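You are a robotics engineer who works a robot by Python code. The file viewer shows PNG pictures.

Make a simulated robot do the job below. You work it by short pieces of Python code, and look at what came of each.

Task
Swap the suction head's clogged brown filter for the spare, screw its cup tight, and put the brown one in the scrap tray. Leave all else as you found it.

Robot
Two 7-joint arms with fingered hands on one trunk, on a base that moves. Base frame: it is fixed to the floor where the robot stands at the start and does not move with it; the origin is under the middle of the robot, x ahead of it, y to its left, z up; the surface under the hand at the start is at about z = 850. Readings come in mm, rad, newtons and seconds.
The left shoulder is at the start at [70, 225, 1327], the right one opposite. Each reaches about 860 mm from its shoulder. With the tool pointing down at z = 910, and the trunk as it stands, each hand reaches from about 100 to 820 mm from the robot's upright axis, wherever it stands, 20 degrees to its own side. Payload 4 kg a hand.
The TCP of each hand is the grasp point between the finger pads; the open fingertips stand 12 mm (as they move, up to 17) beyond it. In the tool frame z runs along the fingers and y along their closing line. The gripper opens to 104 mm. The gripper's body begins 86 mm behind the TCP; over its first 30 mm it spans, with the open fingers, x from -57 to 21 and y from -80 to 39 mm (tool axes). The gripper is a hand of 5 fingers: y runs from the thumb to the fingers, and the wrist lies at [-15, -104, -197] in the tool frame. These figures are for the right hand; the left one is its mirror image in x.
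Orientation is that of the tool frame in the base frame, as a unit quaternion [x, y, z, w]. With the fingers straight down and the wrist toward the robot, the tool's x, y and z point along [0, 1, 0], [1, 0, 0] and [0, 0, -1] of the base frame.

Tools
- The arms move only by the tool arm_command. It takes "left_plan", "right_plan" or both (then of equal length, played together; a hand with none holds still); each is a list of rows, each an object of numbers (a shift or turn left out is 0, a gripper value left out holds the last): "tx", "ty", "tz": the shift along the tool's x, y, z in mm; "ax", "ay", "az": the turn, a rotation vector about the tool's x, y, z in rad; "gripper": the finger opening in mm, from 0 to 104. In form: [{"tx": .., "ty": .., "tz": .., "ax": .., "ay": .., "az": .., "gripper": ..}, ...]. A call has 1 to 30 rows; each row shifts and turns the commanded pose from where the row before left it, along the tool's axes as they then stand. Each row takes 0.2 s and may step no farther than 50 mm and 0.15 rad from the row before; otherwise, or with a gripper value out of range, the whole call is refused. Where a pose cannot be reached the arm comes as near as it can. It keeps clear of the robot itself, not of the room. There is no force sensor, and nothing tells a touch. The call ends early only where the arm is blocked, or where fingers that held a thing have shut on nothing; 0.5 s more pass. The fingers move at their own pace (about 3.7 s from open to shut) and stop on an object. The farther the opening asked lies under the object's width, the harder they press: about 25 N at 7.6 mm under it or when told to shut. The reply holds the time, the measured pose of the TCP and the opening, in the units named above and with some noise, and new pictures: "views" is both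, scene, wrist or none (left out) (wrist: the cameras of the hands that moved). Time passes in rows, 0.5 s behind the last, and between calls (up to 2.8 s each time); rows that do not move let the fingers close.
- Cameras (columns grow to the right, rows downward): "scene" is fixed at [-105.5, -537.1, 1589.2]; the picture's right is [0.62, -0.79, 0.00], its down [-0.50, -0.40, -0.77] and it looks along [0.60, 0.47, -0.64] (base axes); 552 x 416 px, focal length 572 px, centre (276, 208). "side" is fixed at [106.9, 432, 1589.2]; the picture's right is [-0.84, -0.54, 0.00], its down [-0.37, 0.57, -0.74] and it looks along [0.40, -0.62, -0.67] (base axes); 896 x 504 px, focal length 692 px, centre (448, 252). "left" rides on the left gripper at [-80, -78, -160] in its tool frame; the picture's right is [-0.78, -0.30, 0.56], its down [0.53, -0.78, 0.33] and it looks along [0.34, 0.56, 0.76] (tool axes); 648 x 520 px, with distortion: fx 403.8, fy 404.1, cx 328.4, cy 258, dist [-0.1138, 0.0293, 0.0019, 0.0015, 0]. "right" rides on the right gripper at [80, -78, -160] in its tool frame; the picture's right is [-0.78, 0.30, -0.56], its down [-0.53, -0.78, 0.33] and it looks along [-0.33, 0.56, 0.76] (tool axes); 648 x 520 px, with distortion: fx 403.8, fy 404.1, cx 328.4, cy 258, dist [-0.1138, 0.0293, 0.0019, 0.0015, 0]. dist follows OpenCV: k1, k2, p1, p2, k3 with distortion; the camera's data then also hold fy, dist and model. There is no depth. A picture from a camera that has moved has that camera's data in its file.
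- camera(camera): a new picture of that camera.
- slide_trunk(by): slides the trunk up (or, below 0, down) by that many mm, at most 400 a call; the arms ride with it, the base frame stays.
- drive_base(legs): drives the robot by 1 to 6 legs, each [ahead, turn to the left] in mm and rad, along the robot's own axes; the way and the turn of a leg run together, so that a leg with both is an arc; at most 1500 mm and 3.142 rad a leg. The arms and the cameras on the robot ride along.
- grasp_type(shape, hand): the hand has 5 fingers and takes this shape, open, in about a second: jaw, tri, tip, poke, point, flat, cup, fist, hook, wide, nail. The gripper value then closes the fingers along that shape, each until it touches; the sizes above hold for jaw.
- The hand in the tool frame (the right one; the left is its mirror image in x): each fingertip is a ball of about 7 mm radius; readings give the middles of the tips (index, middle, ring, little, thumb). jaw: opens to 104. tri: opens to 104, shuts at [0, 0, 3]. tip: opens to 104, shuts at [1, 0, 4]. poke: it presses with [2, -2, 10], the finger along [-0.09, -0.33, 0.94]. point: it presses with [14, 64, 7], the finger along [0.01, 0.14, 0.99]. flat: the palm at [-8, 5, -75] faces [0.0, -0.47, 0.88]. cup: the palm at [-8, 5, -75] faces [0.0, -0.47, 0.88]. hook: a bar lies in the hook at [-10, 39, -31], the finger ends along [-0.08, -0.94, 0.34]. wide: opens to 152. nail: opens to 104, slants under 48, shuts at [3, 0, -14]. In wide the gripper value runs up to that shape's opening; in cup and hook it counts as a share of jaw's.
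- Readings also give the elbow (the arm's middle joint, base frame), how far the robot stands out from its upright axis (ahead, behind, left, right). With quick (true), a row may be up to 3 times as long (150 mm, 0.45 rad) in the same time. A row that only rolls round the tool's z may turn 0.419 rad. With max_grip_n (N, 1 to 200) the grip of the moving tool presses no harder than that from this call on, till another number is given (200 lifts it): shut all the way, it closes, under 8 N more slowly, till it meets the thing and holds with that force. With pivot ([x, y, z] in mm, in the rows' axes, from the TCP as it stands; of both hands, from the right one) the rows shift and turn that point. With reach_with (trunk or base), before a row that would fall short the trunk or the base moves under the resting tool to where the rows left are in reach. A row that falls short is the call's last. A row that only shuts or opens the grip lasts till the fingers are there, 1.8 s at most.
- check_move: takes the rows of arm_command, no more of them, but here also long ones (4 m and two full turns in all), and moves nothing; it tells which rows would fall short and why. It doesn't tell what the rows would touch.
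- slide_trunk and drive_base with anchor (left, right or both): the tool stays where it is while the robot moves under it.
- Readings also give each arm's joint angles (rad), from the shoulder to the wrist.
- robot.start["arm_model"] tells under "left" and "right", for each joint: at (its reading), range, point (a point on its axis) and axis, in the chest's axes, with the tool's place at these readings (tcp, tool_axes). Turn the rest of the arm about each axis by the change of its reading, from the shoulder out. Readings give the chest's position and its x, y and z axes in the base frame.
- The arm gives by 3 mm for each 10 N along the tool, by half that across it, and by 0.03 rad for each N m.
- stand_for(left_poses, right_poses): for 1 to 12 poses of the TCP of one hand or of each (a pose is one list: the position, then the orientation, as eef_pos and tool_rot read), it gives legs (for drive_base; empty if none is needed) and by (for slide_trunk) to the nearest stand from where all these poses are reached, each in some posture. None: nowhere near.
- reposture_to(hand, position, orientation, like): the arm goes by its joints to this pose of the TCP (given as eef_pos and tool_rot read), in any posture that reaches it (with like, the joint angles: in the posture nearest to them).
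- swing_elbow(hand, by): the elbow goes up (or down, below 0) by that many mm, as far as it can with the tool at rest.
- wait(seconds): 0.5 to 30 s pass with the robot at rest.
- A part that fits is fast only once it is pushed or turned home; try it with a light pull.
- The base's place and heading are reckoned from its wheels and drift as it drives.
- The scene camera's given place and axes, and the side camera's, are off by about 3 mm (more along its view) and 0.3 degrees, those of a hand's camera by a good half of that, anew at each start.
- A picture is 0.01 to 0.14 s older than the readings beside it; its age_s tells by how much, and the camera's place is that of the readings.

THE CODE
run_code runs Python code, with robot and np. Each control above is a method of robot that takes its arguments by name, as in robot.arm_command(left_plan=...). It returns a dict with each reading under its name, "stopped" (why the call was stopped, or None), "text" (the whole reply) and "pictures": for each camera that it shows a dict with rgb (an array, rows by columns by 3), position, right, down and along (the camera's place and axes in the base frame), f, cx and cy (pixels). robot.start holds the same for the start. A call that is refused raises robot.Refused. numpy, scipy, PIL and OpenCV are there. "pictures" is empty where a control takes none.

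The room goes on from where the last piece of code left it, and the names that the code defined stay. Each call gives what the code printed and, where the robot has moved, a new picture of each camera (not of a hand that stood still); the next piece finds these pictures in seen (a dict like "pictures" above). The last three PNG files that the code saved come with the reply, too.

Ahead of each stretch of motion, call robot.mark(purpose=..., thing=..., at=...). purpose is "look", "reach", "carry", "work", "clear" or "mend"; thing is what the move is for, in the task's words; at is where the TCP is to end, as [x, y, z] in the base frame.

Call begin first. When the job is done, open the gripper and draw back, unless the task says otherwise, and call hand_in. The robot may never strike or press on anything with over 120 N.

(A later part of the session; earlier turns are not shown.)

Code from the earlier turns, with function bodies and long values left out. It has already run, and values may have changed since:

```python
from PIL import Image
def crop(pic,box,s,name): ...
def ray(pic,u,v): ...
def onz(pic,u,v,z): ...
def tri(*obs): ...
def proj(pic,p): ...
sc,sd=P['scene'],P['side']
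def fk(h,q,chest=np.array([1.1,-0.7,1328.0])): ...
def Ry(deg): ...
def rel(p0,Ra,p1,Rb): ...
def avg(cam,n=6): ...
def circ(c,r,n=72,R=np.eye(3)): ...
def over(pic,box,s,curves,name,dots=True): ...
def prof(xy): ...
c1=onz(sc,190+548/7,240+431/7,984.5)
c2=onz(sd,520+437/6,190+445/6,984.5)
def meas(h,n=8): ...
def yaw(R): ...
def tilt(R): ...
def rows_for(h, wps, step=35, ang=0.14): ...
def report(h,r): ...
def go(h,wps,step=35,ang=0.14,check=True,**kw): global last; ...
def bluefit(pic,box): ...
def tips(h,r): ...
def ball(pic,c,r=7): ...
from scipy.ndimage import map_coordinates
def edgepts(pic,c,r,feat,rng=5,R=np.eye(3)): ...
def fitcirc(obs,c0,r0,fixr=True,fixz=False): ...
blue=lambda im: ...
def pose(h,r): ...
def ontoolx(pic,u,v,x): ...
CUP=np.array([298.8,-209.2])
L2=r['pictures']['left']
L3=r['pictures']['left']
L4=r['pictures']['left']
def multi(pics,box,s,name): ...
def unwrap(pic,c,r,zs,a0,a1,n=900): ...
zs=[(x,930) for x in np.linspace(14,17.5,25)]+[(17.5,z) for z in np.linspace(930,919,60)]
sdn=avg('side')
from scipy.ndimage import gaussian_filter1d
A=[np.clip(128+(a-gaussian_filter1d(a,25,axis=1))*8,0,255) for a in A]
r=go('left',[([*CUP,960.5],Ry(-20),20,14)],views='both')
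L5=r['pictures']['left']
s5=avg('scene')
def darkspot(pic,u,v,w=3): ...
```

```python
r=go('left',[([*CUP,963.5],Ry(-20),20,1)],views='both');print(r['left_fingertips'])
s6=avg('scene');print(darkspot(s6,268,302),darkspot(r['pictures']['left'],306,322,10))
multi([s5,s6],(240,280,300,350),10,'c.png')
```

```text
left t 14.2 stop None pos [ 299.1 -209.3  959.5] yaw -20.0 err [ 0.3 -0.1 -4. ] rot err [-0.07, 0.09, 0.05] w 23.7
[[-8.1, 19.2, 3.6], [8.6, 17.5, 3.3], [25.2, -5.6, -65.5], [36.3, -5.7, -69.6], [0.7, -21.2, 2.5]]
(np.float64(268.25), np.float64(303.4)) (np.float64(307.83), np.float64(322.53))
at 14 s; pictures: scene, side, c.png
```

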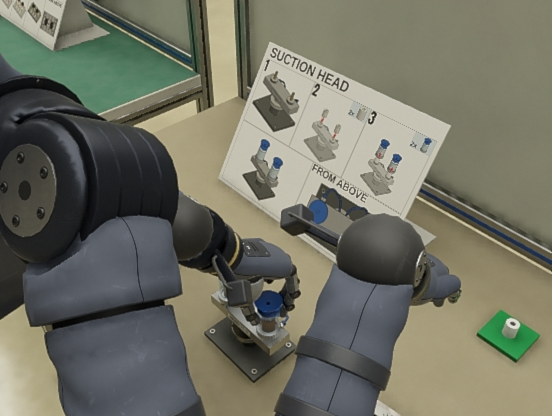

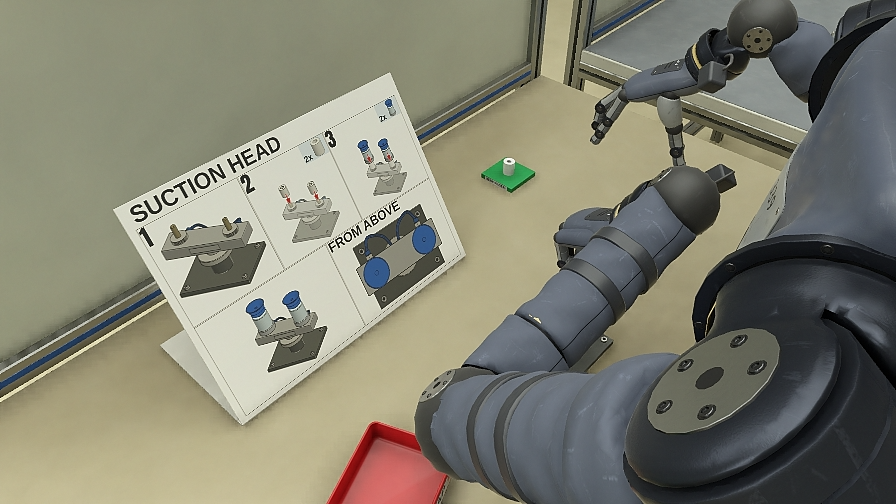

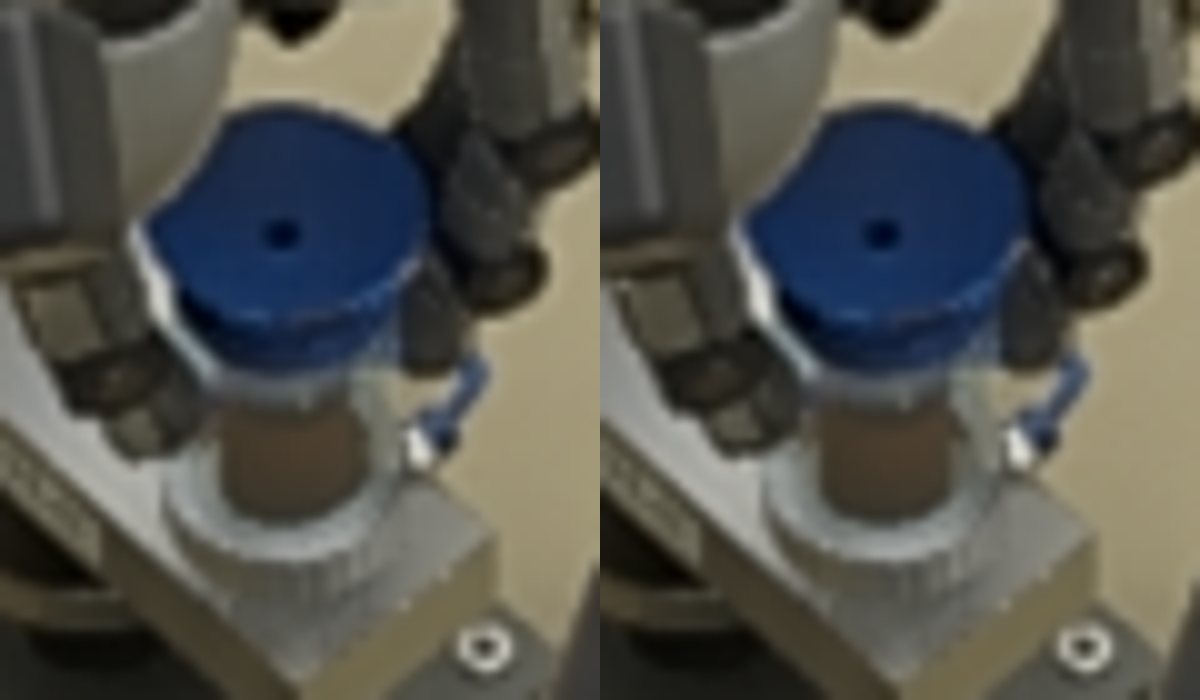

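```python
def unscrew(z0):
    r=go('left',[([*CUP,z0],Ry(-20),44,1),([*CUP,z0],Ry(-20),44,1),([*CUP,z0],Ry(-160),None,11)],views='wrist')
    print(darkspot(r['pictures']['left'],306,322,10))
    r=go('left',[([*CUP,z0],Ry(-160),19,1),([*CUP,z0],Ry(-160),19,1),([*CUP,z0],Ry(-52),None,10),([*CUP,z0+3.5],Ry(-20),None,4)],views='both')
    s=avg('scene');print(r['left_fingertips'],darkspot(s,268,302),darkspot(r['pictures']['left'],306,322,10))
    multi([s5,s],(240,280,300,350),10,'c.png');return r,s
r,s7=unscrew(959.5)
```

```text
left t 17.7 stop None pos [ 299.5 -208.2  959.7] yaw -160.0 err [0.7 1.  0.2] rot err [0.2, 0.28, 0.04] w 43.8
(np.float64(306.81), np.float64(322.42))
left t 21.8 stop None pos [ 298.1 -209.1  961.2] yaw -20.0 err [-0.7  0.1 -1.8] rot err [0.0, 0.0, 0.05] w 23.1
[[-9.0, 18.9, 4.4], [8.9, 18.7, 3.9], [24.8, -3.5, -65.7], [37.0, -6.7, -69.3], [1.9, -20.2, 3.2]] (np.float64(268.27), np.float64(303.25)) (np.float64(305.96), np.float64(321.78))
at 22 s; pictures: scene, side, c.png
```

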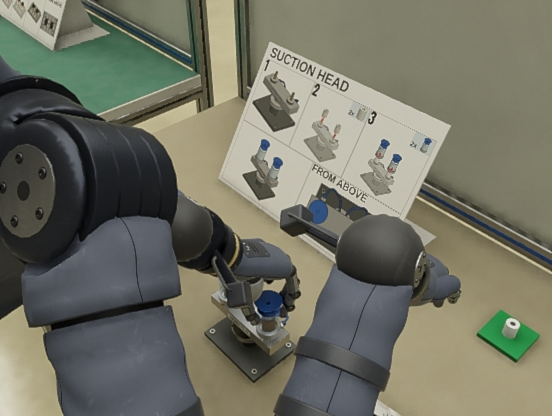

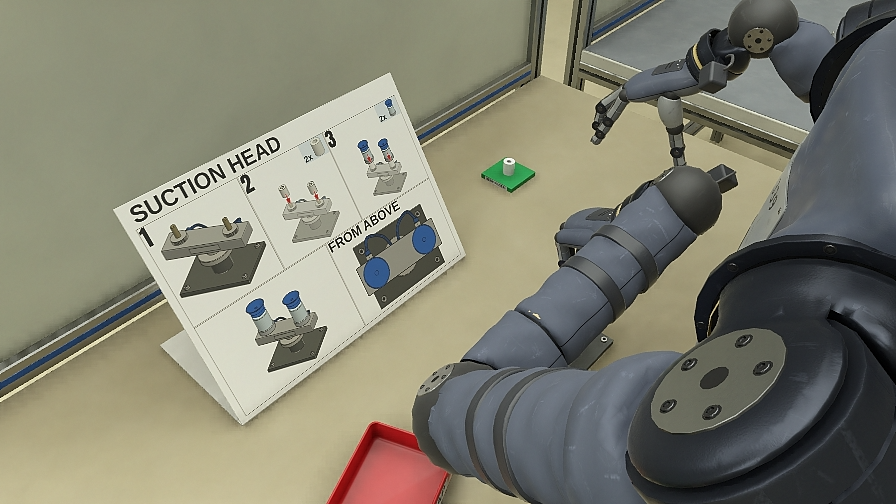

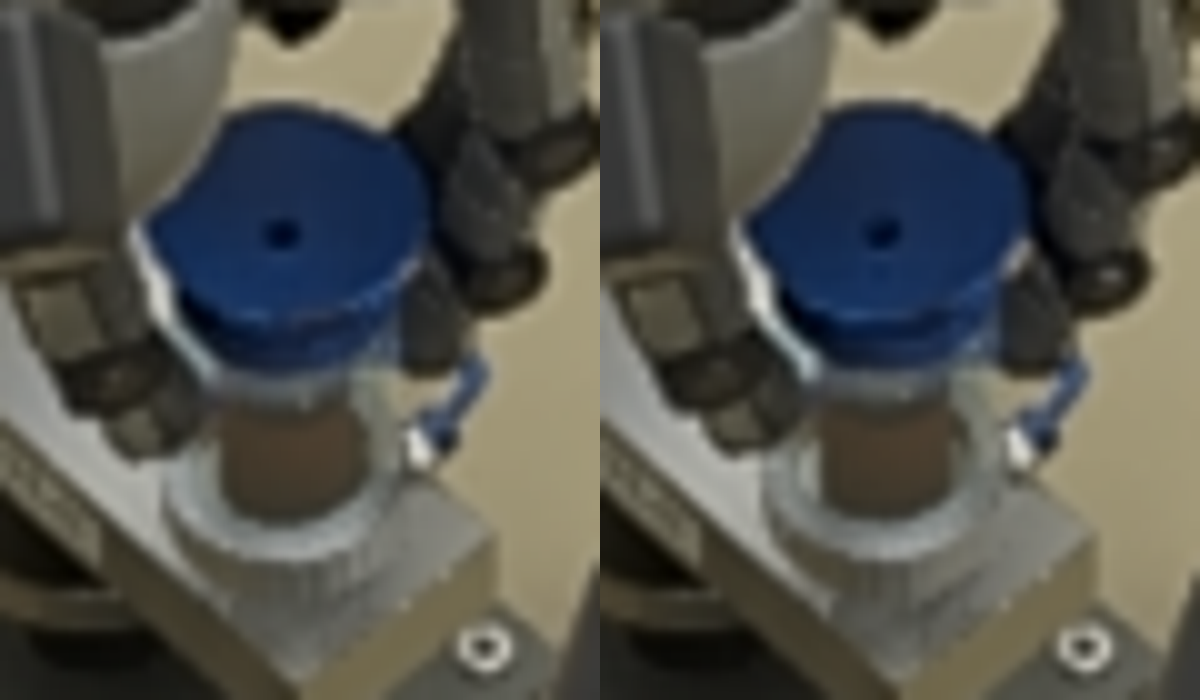

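```python
r,s8=unscrew(960.0)
```

```text
left t 25.3 stop None pos [ 299.9 -208.7  960.1] yaw -160.0 err [1.1 0.5 0.1] rot err [-0.03, 0.16, -0.05] w 44.3
(np.float64(304.4), np.float64(320.66))
left t 29.4 stop None pos [ 299.5 -209.2  962.5] yaw -20.2 err [ 0.7  0.  -1. ] rot err [0.03, 0.16, -0.2] w 23.4
[[-8.1, 18.2, 3.5], [7.9, 19.0, 4.1], [25.1, -4.1, -64.8], [37.0, -6.6, -70.9], [0.4, -19.7, 3.6]] (np.float64(268.16), np.float64(302.67)) (np.float64(307.01), np.float64(322.12))
at 29 s; pictures: scene, side, c.png
```

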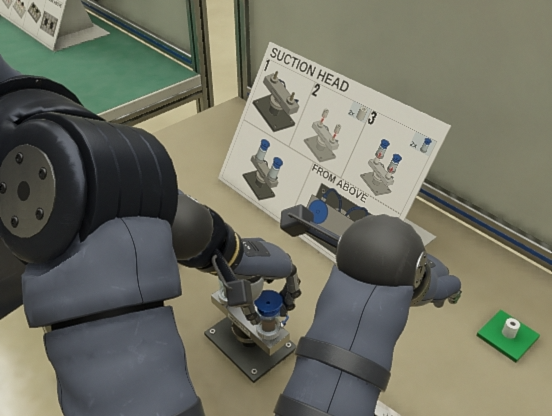

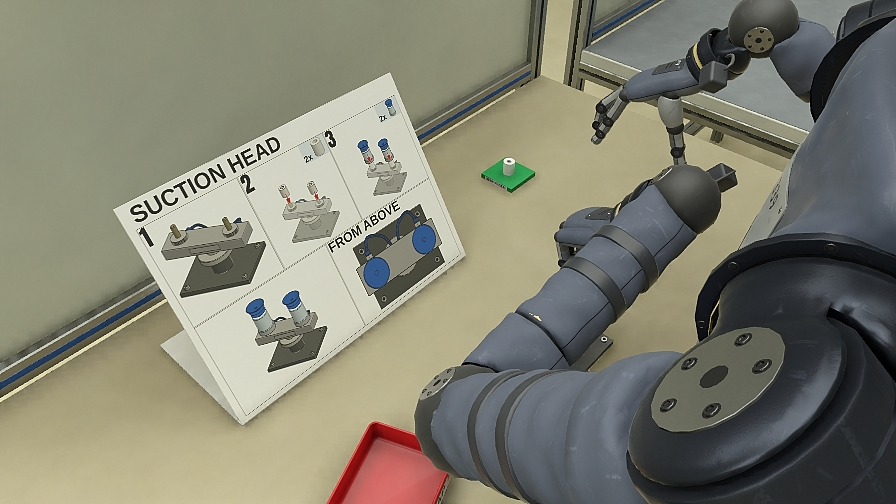

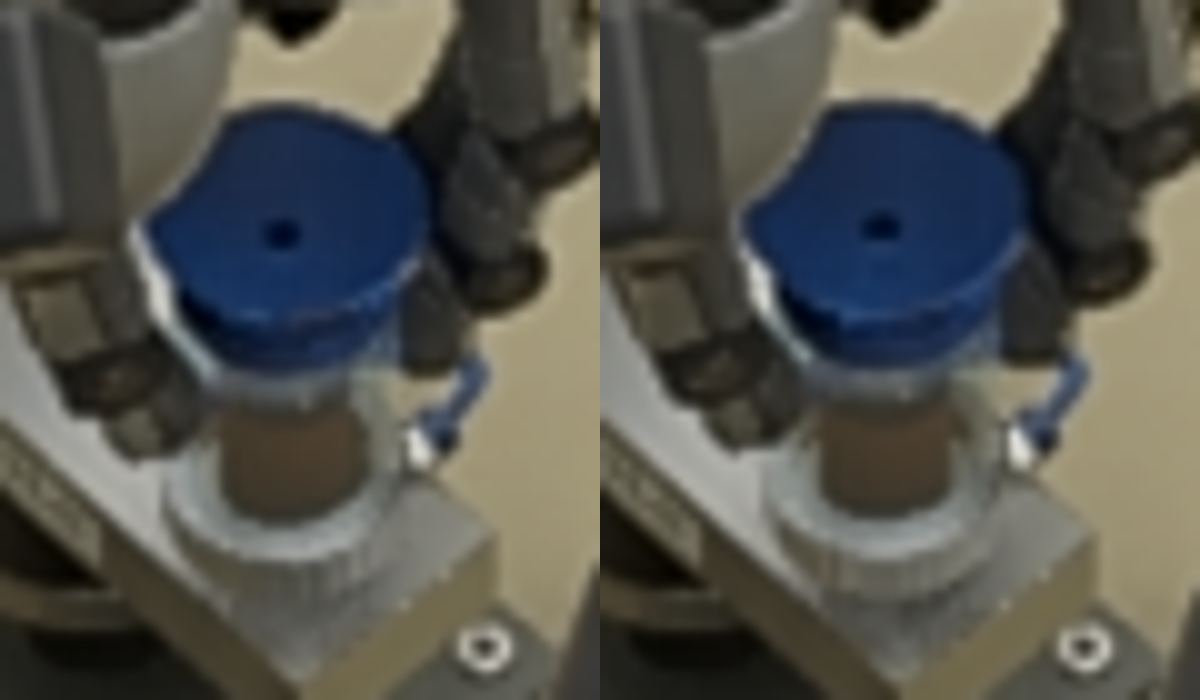

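```python
r=go('left',[([*CUP,966],Ry(-20),None,1)],views='both');print(r['left_fingertips'])
s9=avg('scene');print(darkspot(s9,268,302),darkspot(r['pictures']['left'],306,322,10))
multi([s8,s9],(240,280,300,350),10,'c.png')
```

```text
left t 29.8 stop None pos [ 299.5 -209.1  962.8] yaw -20.1 err [ 0.7  0.1 -3.2] rot err [0.12, 0.23, -0.11] w 23.7
[[-9.3, 18.5, 4.4], [9.2, 18.8, 4.4], [25.1, -4.1, -64.8], [37.0, -6.6, -70.9], [0.4, -19.7, 3.6]]
(np.float64(268.15), np.float64(302.66)) (np.float64(307.38), np.float64(321.86))
at 30 s; pictures: scene, side, c.png
```

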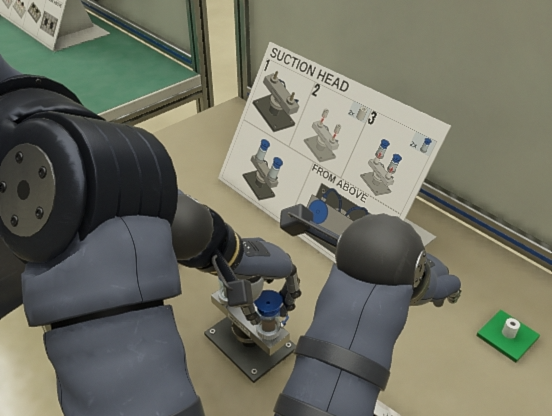

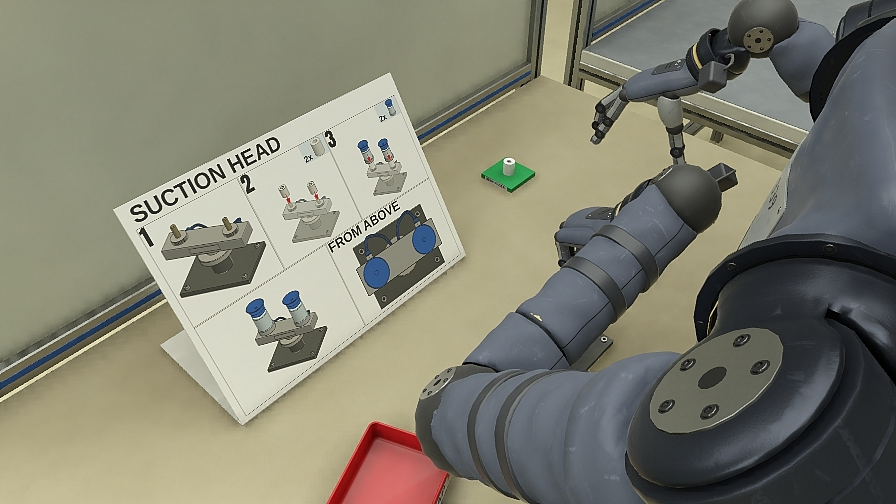

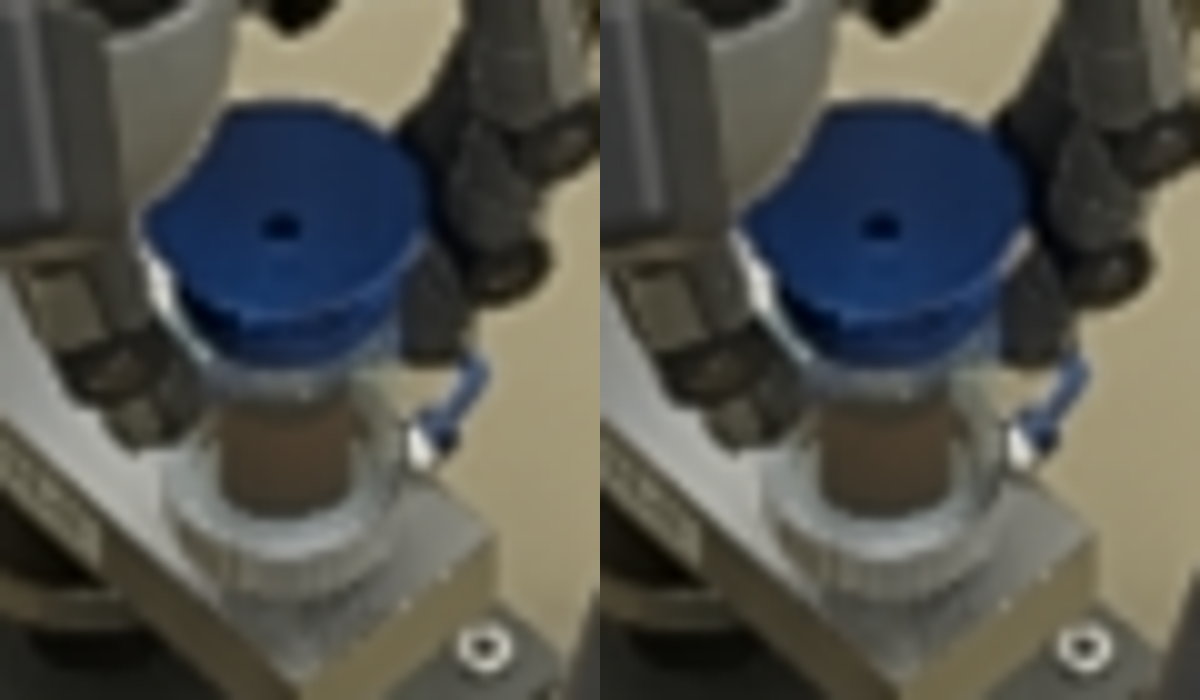

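```python
def unscrew(z0):
    r=go('left',[([*CUP,z0],Ry(-20),44,1),([*CUP,z0],Ry(-20),44,1),([*CUP,z0],Ry(-160),None,11),([*CUP,z0],Ry(-160),19,1),([*CUP,z0],Ry(-160),19,1),([*CUP,z0+0.5],Ry(-52),None,13),],views='wrist') if False else None
    r=go('left',[([*CUP,z0],Ry(-20),44,1),([*CUP,z0],Ry(-20),44,1),([*CUP,z0],Ry(-160),None,11),([*CUP,z0],Ry(-160),19,1),([*CUP,z0],Ry(-160),19,1),([*CUP,z0],Ry(-52),None,10),([*CUP,z0+4.5],Ry(-20),None,4)],views='both')
    s=avg('scene');print(r['left_fingertips'],darkspot(s,268,302),darkspot(r['pictures']['left'],306,322,10))
    multi([s5,s],(240,280,300,350),10,'c.png');return r,s
r,s10=unscrew(961.0)
```

```text
left t 36.8 stop None pos [ 297.8 -209.   962.4] yaw -20.2 err [-1.   0.2 -3.1] rot err [-0.38, 0.15, -0.2] w 24.1
[[-9.3, 18.5, 4.4], [9.0, 19.3, 2.6], [25.0, -5.7, -64.9], [36.7, -6.6, -70.2], [-1.7, -20.0, 3.0]] (np.float64(268.21), np.float64(302.44)) (np.float64(307.48), np.float64(321.37))
at 37 s; pictures: scene, side, c.png
```

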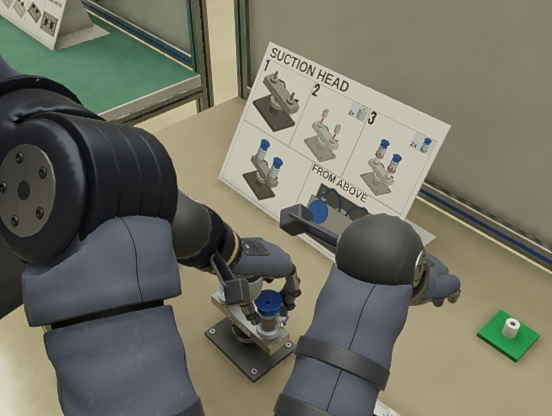

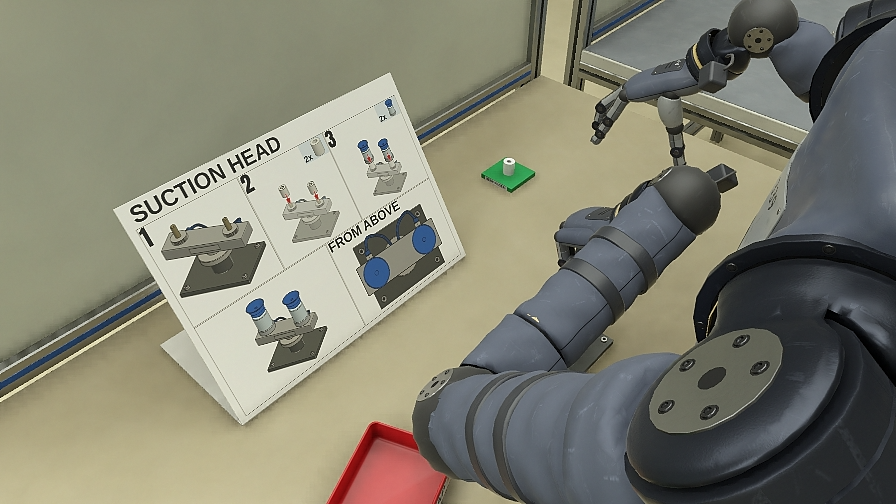

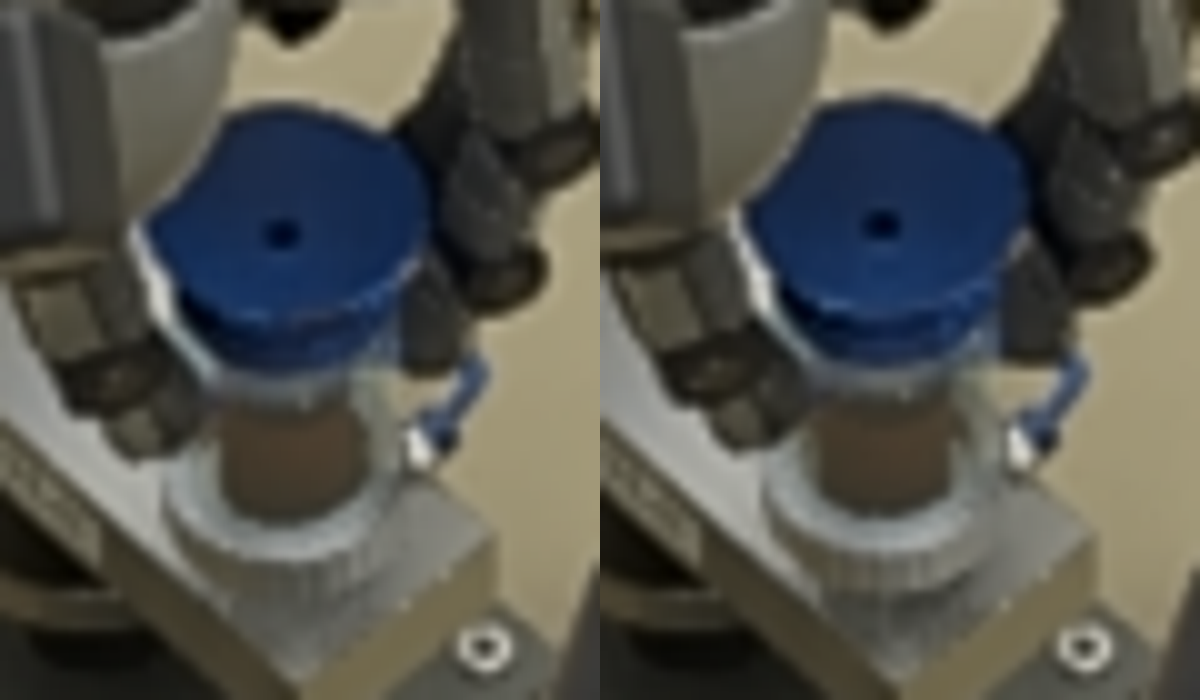

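```python
r,s11=unscrew(961.5)
```

```text
left t 43.7 stop None pos [ 298.  -209.4  962.7] yaw -20.1 err [-0.8 -0.2 -3.3] rot err [-0.23, 0.12, -0.11] w 23.6
[[-9.3, 18.5, 4.4], [8.7, 18.1, 4.8], [25.9, -4.3, -66.5], [36.3, -6.1, -71.4], [0.1, -20.2, 3.3]] (np.float64(268.28), np.float64(302.29)) (np.float64(306.19), np.float64(322.27))
at 44 s; pictures: scene, side, c.png
```

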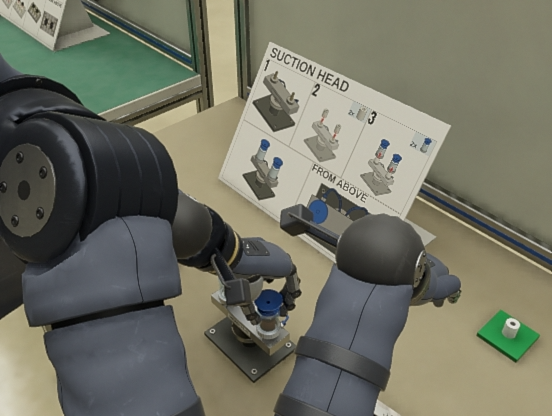

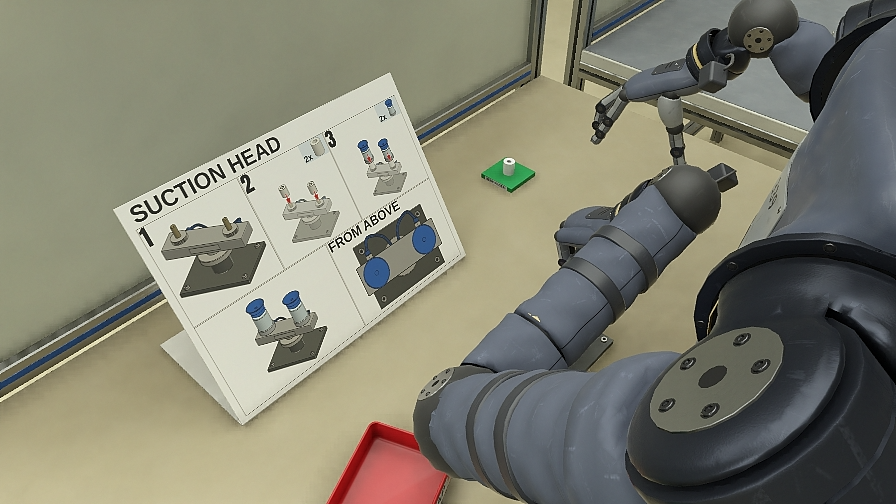

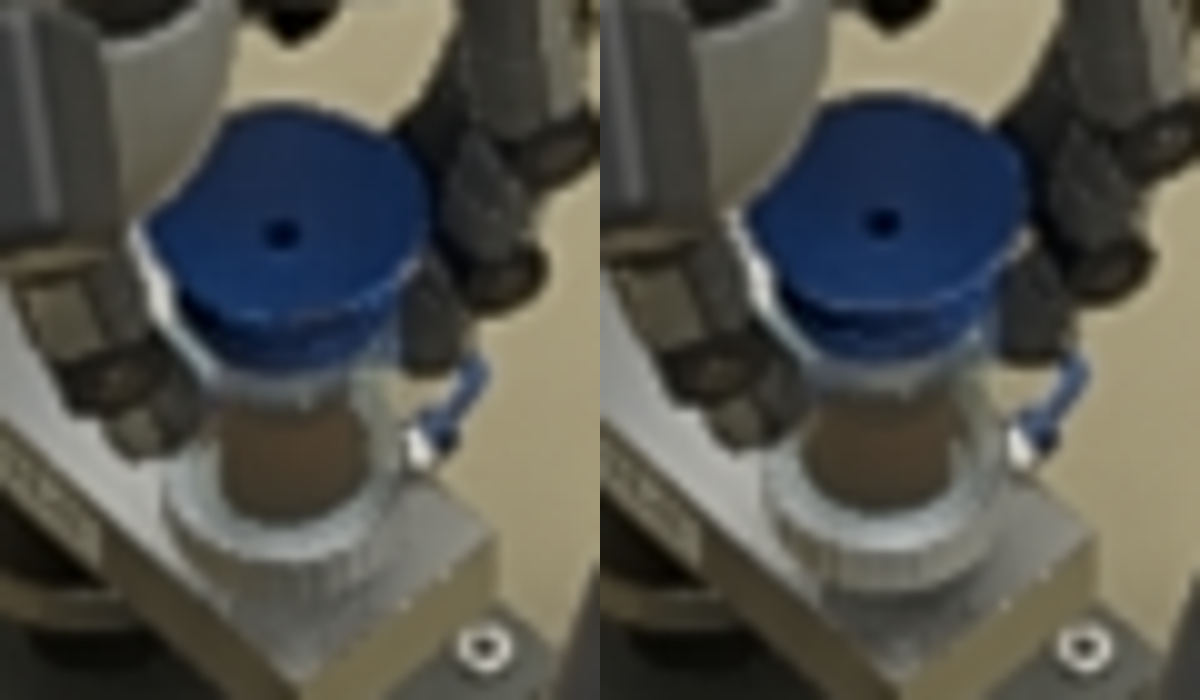

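```python
r,s12=unscrew(962.0)
```

```text
left t 50.6 stop None pos [ 298.2 -209.   964.2] yaw -20.0 err [-0.6  0.2 -2.3] rot err [-0.23, 0.12, -0.04] w 23.6
[[-9.3, 18.5, 4.4], [10.4, 18.5, 3.6], [24.9, -4.1, -64.4], [37.0, -5.8, -70.3], [0.1, -20.2, 3.3]] (np.float64(268.22), np.float64(302.06)) (np.float64(307.8), np.float64(321.9))
at 51 s; pictures: scene, side, c.png
```

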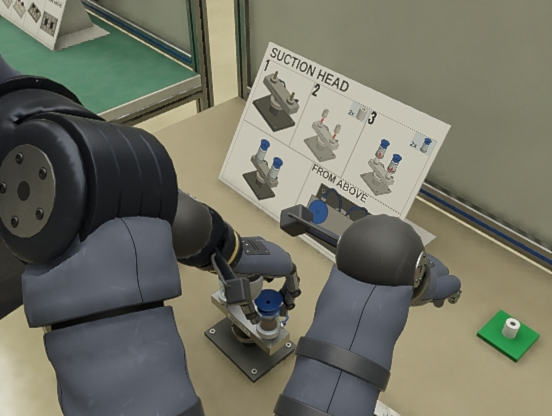

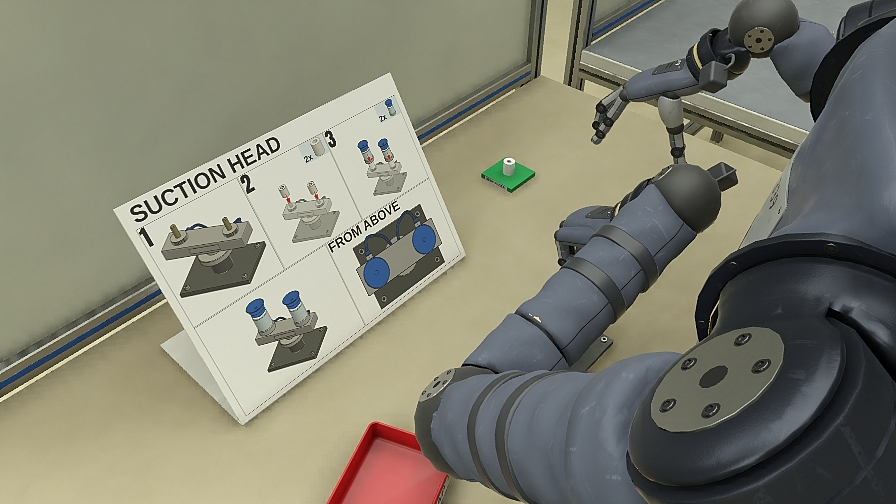

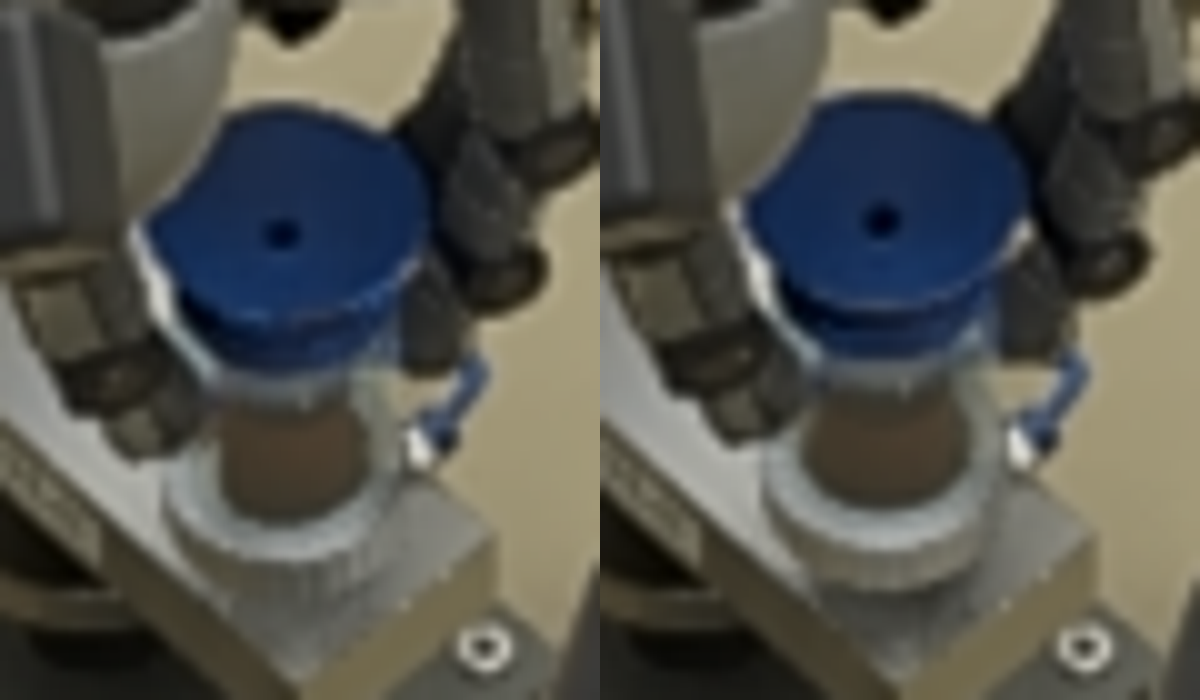

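```python
prev=302.06;z0=962.5;N=6
for k in range(2):
    r,s=unscrew(z0);N+=1;v=darkspot(s,268,301)[1]
    if prev-v>0.9 or r['stopped']: break
    prev=v;z0+=0.5
print(N,z0,v)
```

```text
left t 57.6 stop None pos [ 298.2 -209.1  964.7] yaw -20.3 err [-0.6  0.1 -2.3] rot err [0.12, 0.23, -0.27] w 24.0
[[-9.3, 18.1, 4.3], [8.1, 19.4, 3.6], [25.1, -3.8, -66.3], [37.0, -5.8, -70.3], [0.1, -20.2, 3.3]] (np.float64(268.23), np.float64(301.54)) (np.float64(307.6), np.float64(322.17))
left t 64.8 stop None pos [ 298.  -208.9  967.4] yaw -20.2 err [-0.8  0.3 -0.1] rot err [0.16, -0.03, -0.2] w 24.3
[[-9.4, 19.0, 4.1], [9.3, 19.0, 3.4], [24.5, -4.9, -65.7], [36.6, -5.1, -70.4], [0.1, -20.2, 3.3]] (np.float64(269.19), np.float64(299.5)) (np.float64(306.82), np.float64(319.4))
8 963.0 298.89
at 65 s; pictures: scene, left, side, c.png
```

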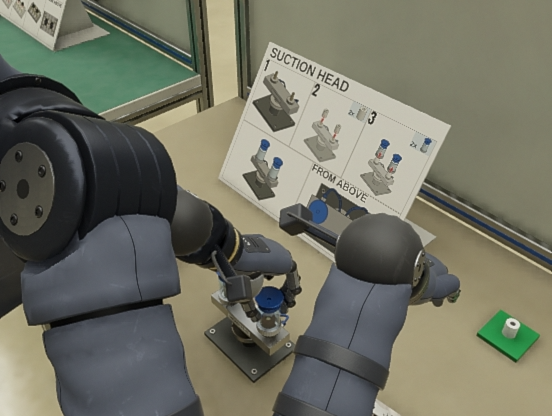

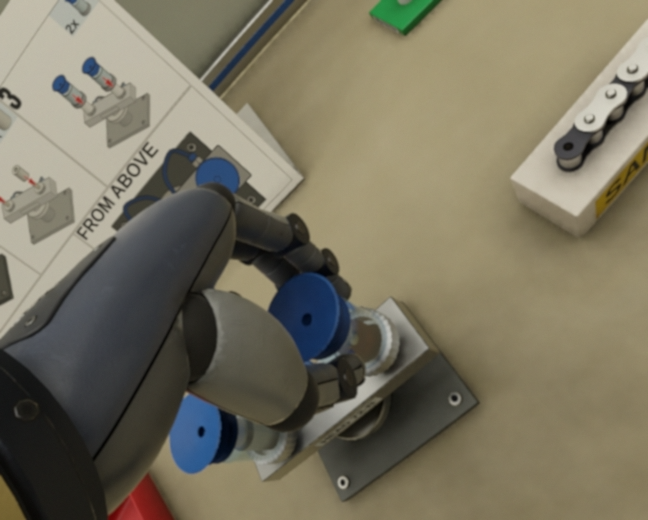

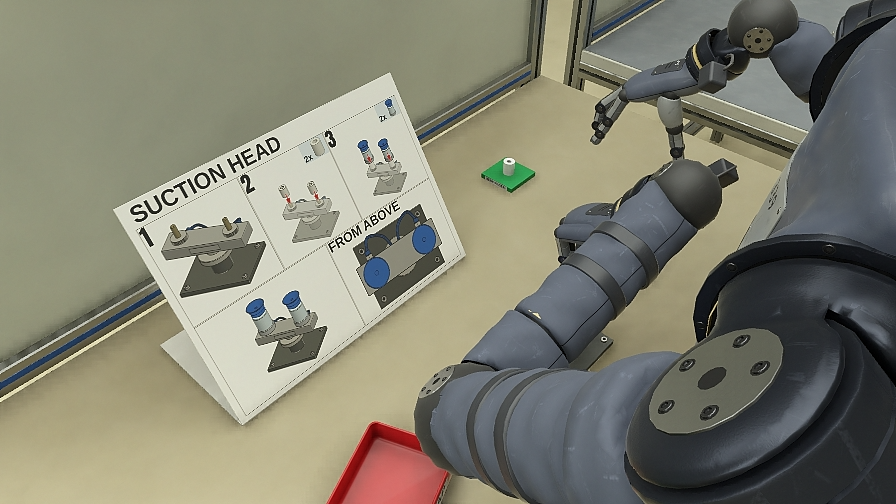

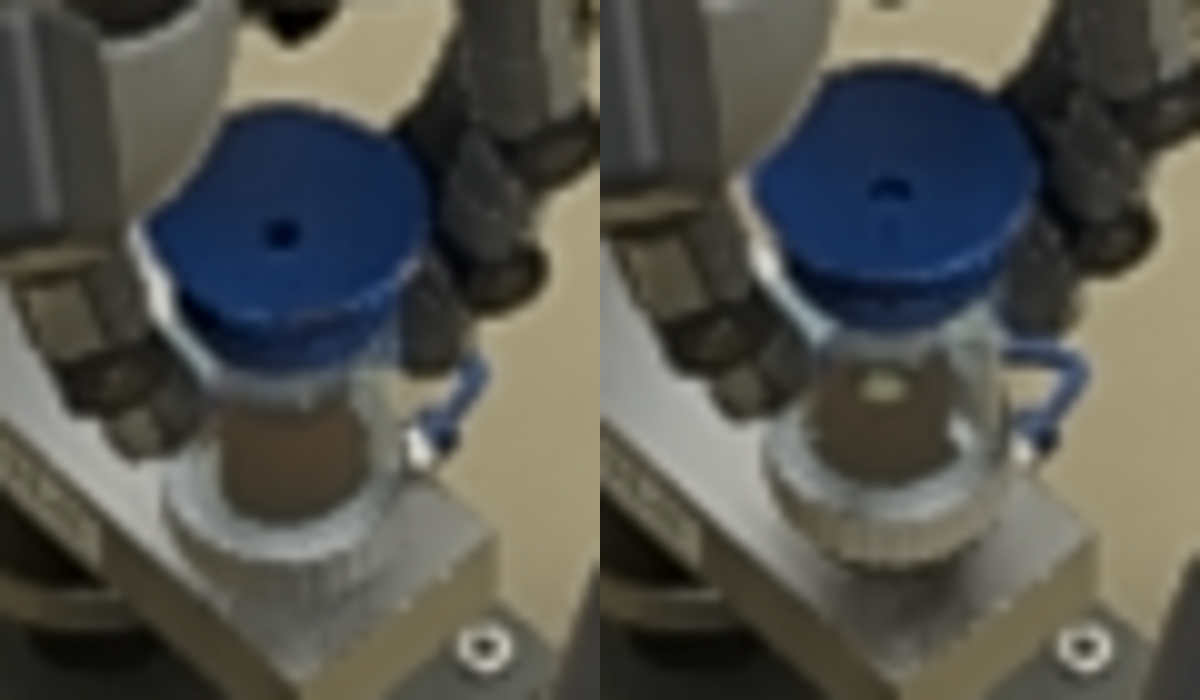

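```python
Lfree=seen['left'];sfree=s
PARK=[400,325,1060]
robot.mark(purpose='carry',thing='cup (lift off and hold aside)',at=PARK)
r=go('left',[([*CUP,982],Ry(-20),None,2),([*CUP,1012],Ry(-20),None,3)],views='both')
Lup=avg('left');sup=avg('scene');rup=r;print(r['left_fingertips'])
multi([L5,Lfree,Lup],(260,260,430,410),3,'a.png');crop(sup,(230,255,310,350),10,'b.png')
for y in (40,50,60,70):
    rows,_=rows_for('right',[([299,-209.5,1030],Ry(y),45),([299,-209.5,945],Ry(y),45)])
    print(y,robot.check_move(right_plan=rows)['text'])
```

```text
left t 66.1 stop None pos [ 298.  -209.2 1011.2] yaw -20.2 err [-0.8  0.  -0.8] rot err [0.23, -0.12, -0.2] w 24.3
[[-9.4, 19.0, 4.1], [9.3, 19.0, 3.4], [24.5, -4.9, -65.7], [36.6, -5.1, -70.4], [0.1, -20.2, 3.3]]
40 right hand would fall short: row 1, 2, 3, 4, 6 (row 1: joint 4 at its end (1 is at the shoulder); short by 25.0 mm and 0.087 rad; another posture of the arm reaches the last pose; with reach_with the robot looks for a place from which the rows are in reach)
right fingertips at the last pose, as now bent (base frame): [[339.0, -167.0, 942.0], [351.0, -180.0, 941.0], [362.0, -193.0, 945.0], [370.0, -205.0, 964.0], [254.0, -247.0, 943.0]]
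50 right hand would fall short: row 1, 2, 4 (row 1: joint 4 at its end (1 is at the shoulder); short by 18.0 mm and 0.087 rad; another posture of the arm reaches the last pose; with reach_with the robot looks for a place from which the rows are in reach)
right fingertips at the last pose, as now bent (base frame): [[332.0, -161.0, 942.0], [345.0, -171.0, 941.0], [358.0, -182.0, 945.0], [368.0, -193.0, 964.0], [261.0, -254.0, 943.0]]
60 right hand would fall short: row 1, 2 (row 1: joint 4 at its end (1 is at the shoulder); short by 12.0 mm and 0.07 rad; another posture of the arm reaches the last pose; with reach_with the robot looks for a place from which the rows are in reach)
right fingertips at the last pose, as now bent (base frame): [[323.0, -156.0, 942.0], [338.0, -164.0, 941.0], [353.0, -172.0, 945.0], [365.0, -182.0, 964.0], [269.0, -260.0, 943.0]]
70 right hand would fall short: row 2 (row 2: joint 4 at its end (1 is at the shoulder); short by 21.0 mm and 0.14 rad; another posture of the arm reaches the last pose; with reach_with the robot looks for a place from which the rows are in reach)
right fingertips at the last pose, as now bent (base frame): [[313.0, -153.0, 942.0], [329.0, -158.0, 941.0], [345.0, -163.0, 945.0], [359.0, -170.0, 964.0], [279.0, -265.0, 943.0]]
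at 66 s; pictures: scene, left, side, a.png, b.png
```

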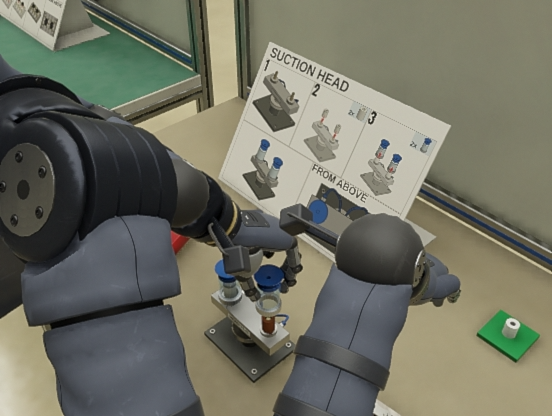

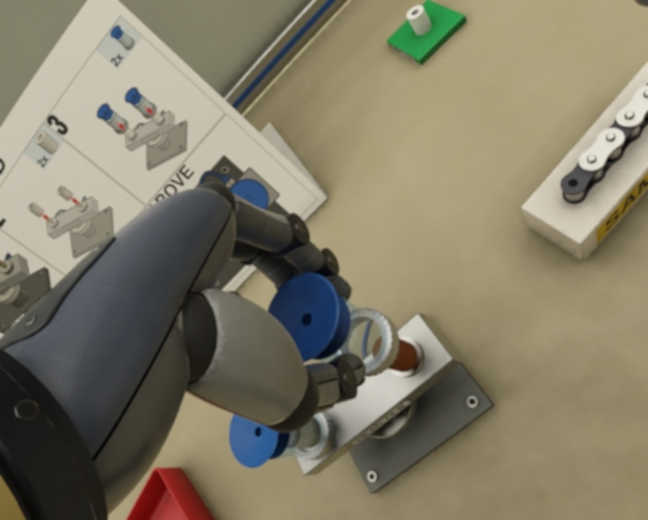

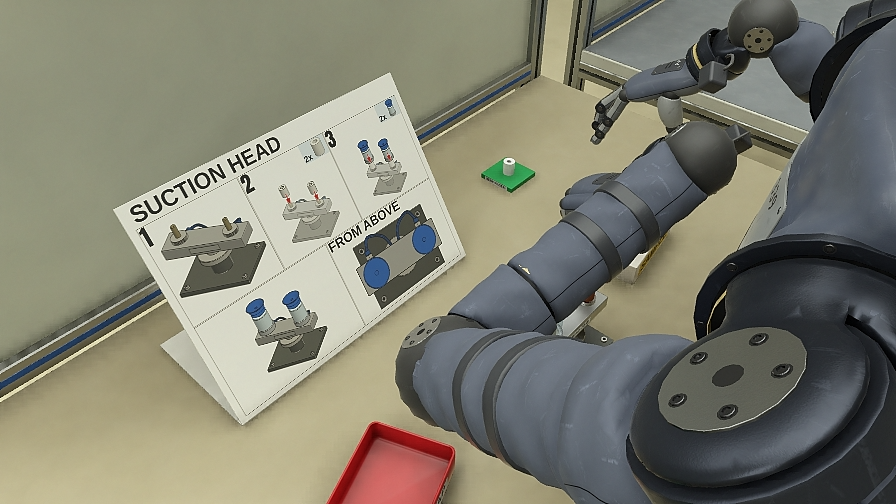

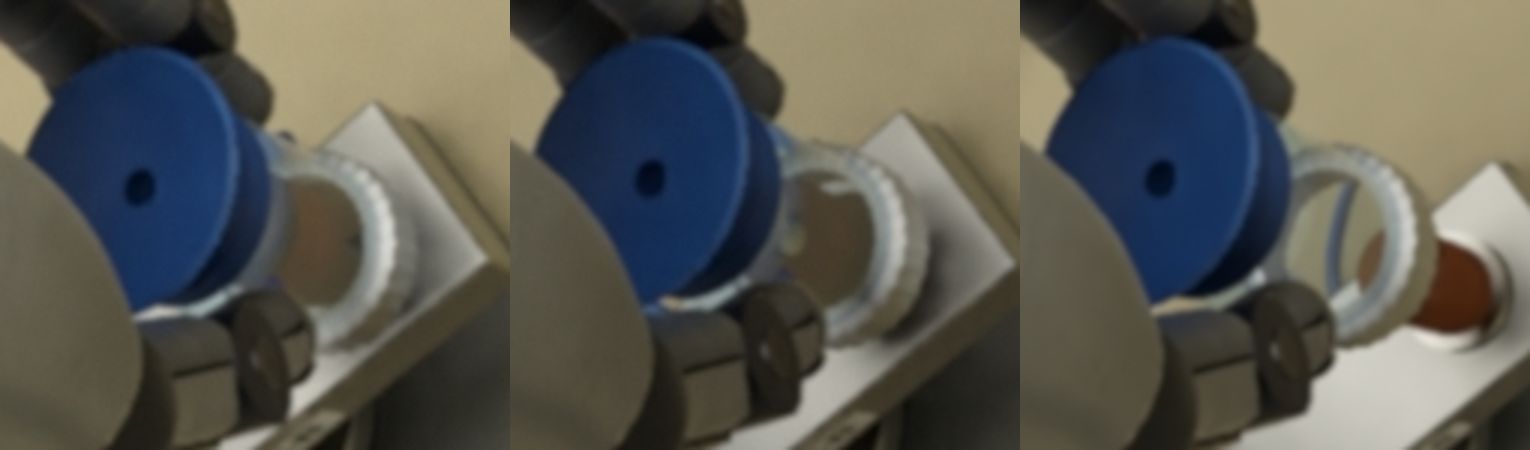

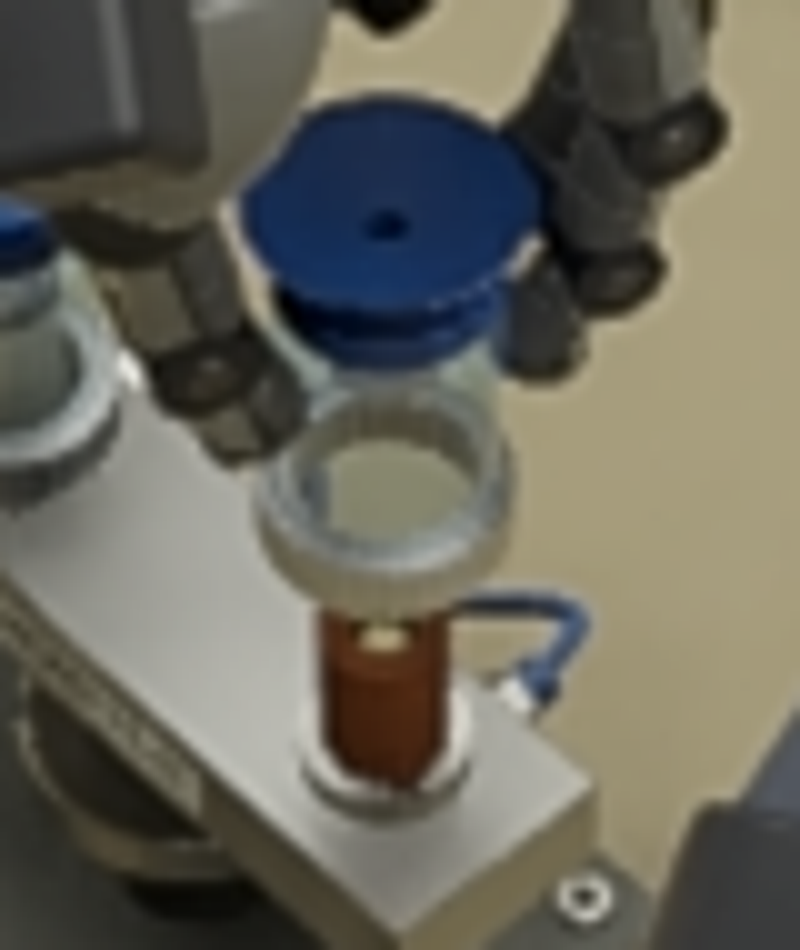

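```python
PARK=[450,335,1045]
robot.mark(purpose='carry',thing='cup (hold aside)',at=PARK)
r=go('left',[([308,-205,1040],Ry(-20),None,1),([335,-180,1055],Ry(-20),None,1),([410,0,1055],Ry(-20),None,5),(PARK,Ry(-10),None,9)],views='both')
sF=avg('scene');dF=avg('side');print(darkspot(r['pictures']['left'],306,320,10))
def fprof(xy,z0=926,z1=954,rr=9.5): return [circ([*xy,z],r) for r,z in [(rr,z1),(rr,z0),(12.5,z0),(12.5,919)]]
over(sF,(245,300,295,350),16,fprof(c1[:2]),'a.png');over(dF,(565,268,615,318),16,fprof(c2[:2]),'b.png')
```

```text
left t 69.8 stop None pos [ 452.8  336.1 1045.7] yaw -10.2 err [2.8 1.1 0.7] rot err [-0.24, 0.1, -0.23] w 24.2
(np.float64(305.96), np.float64(319.16))
at 70 s; pictures: scene, left, side, a.png, b.png
```

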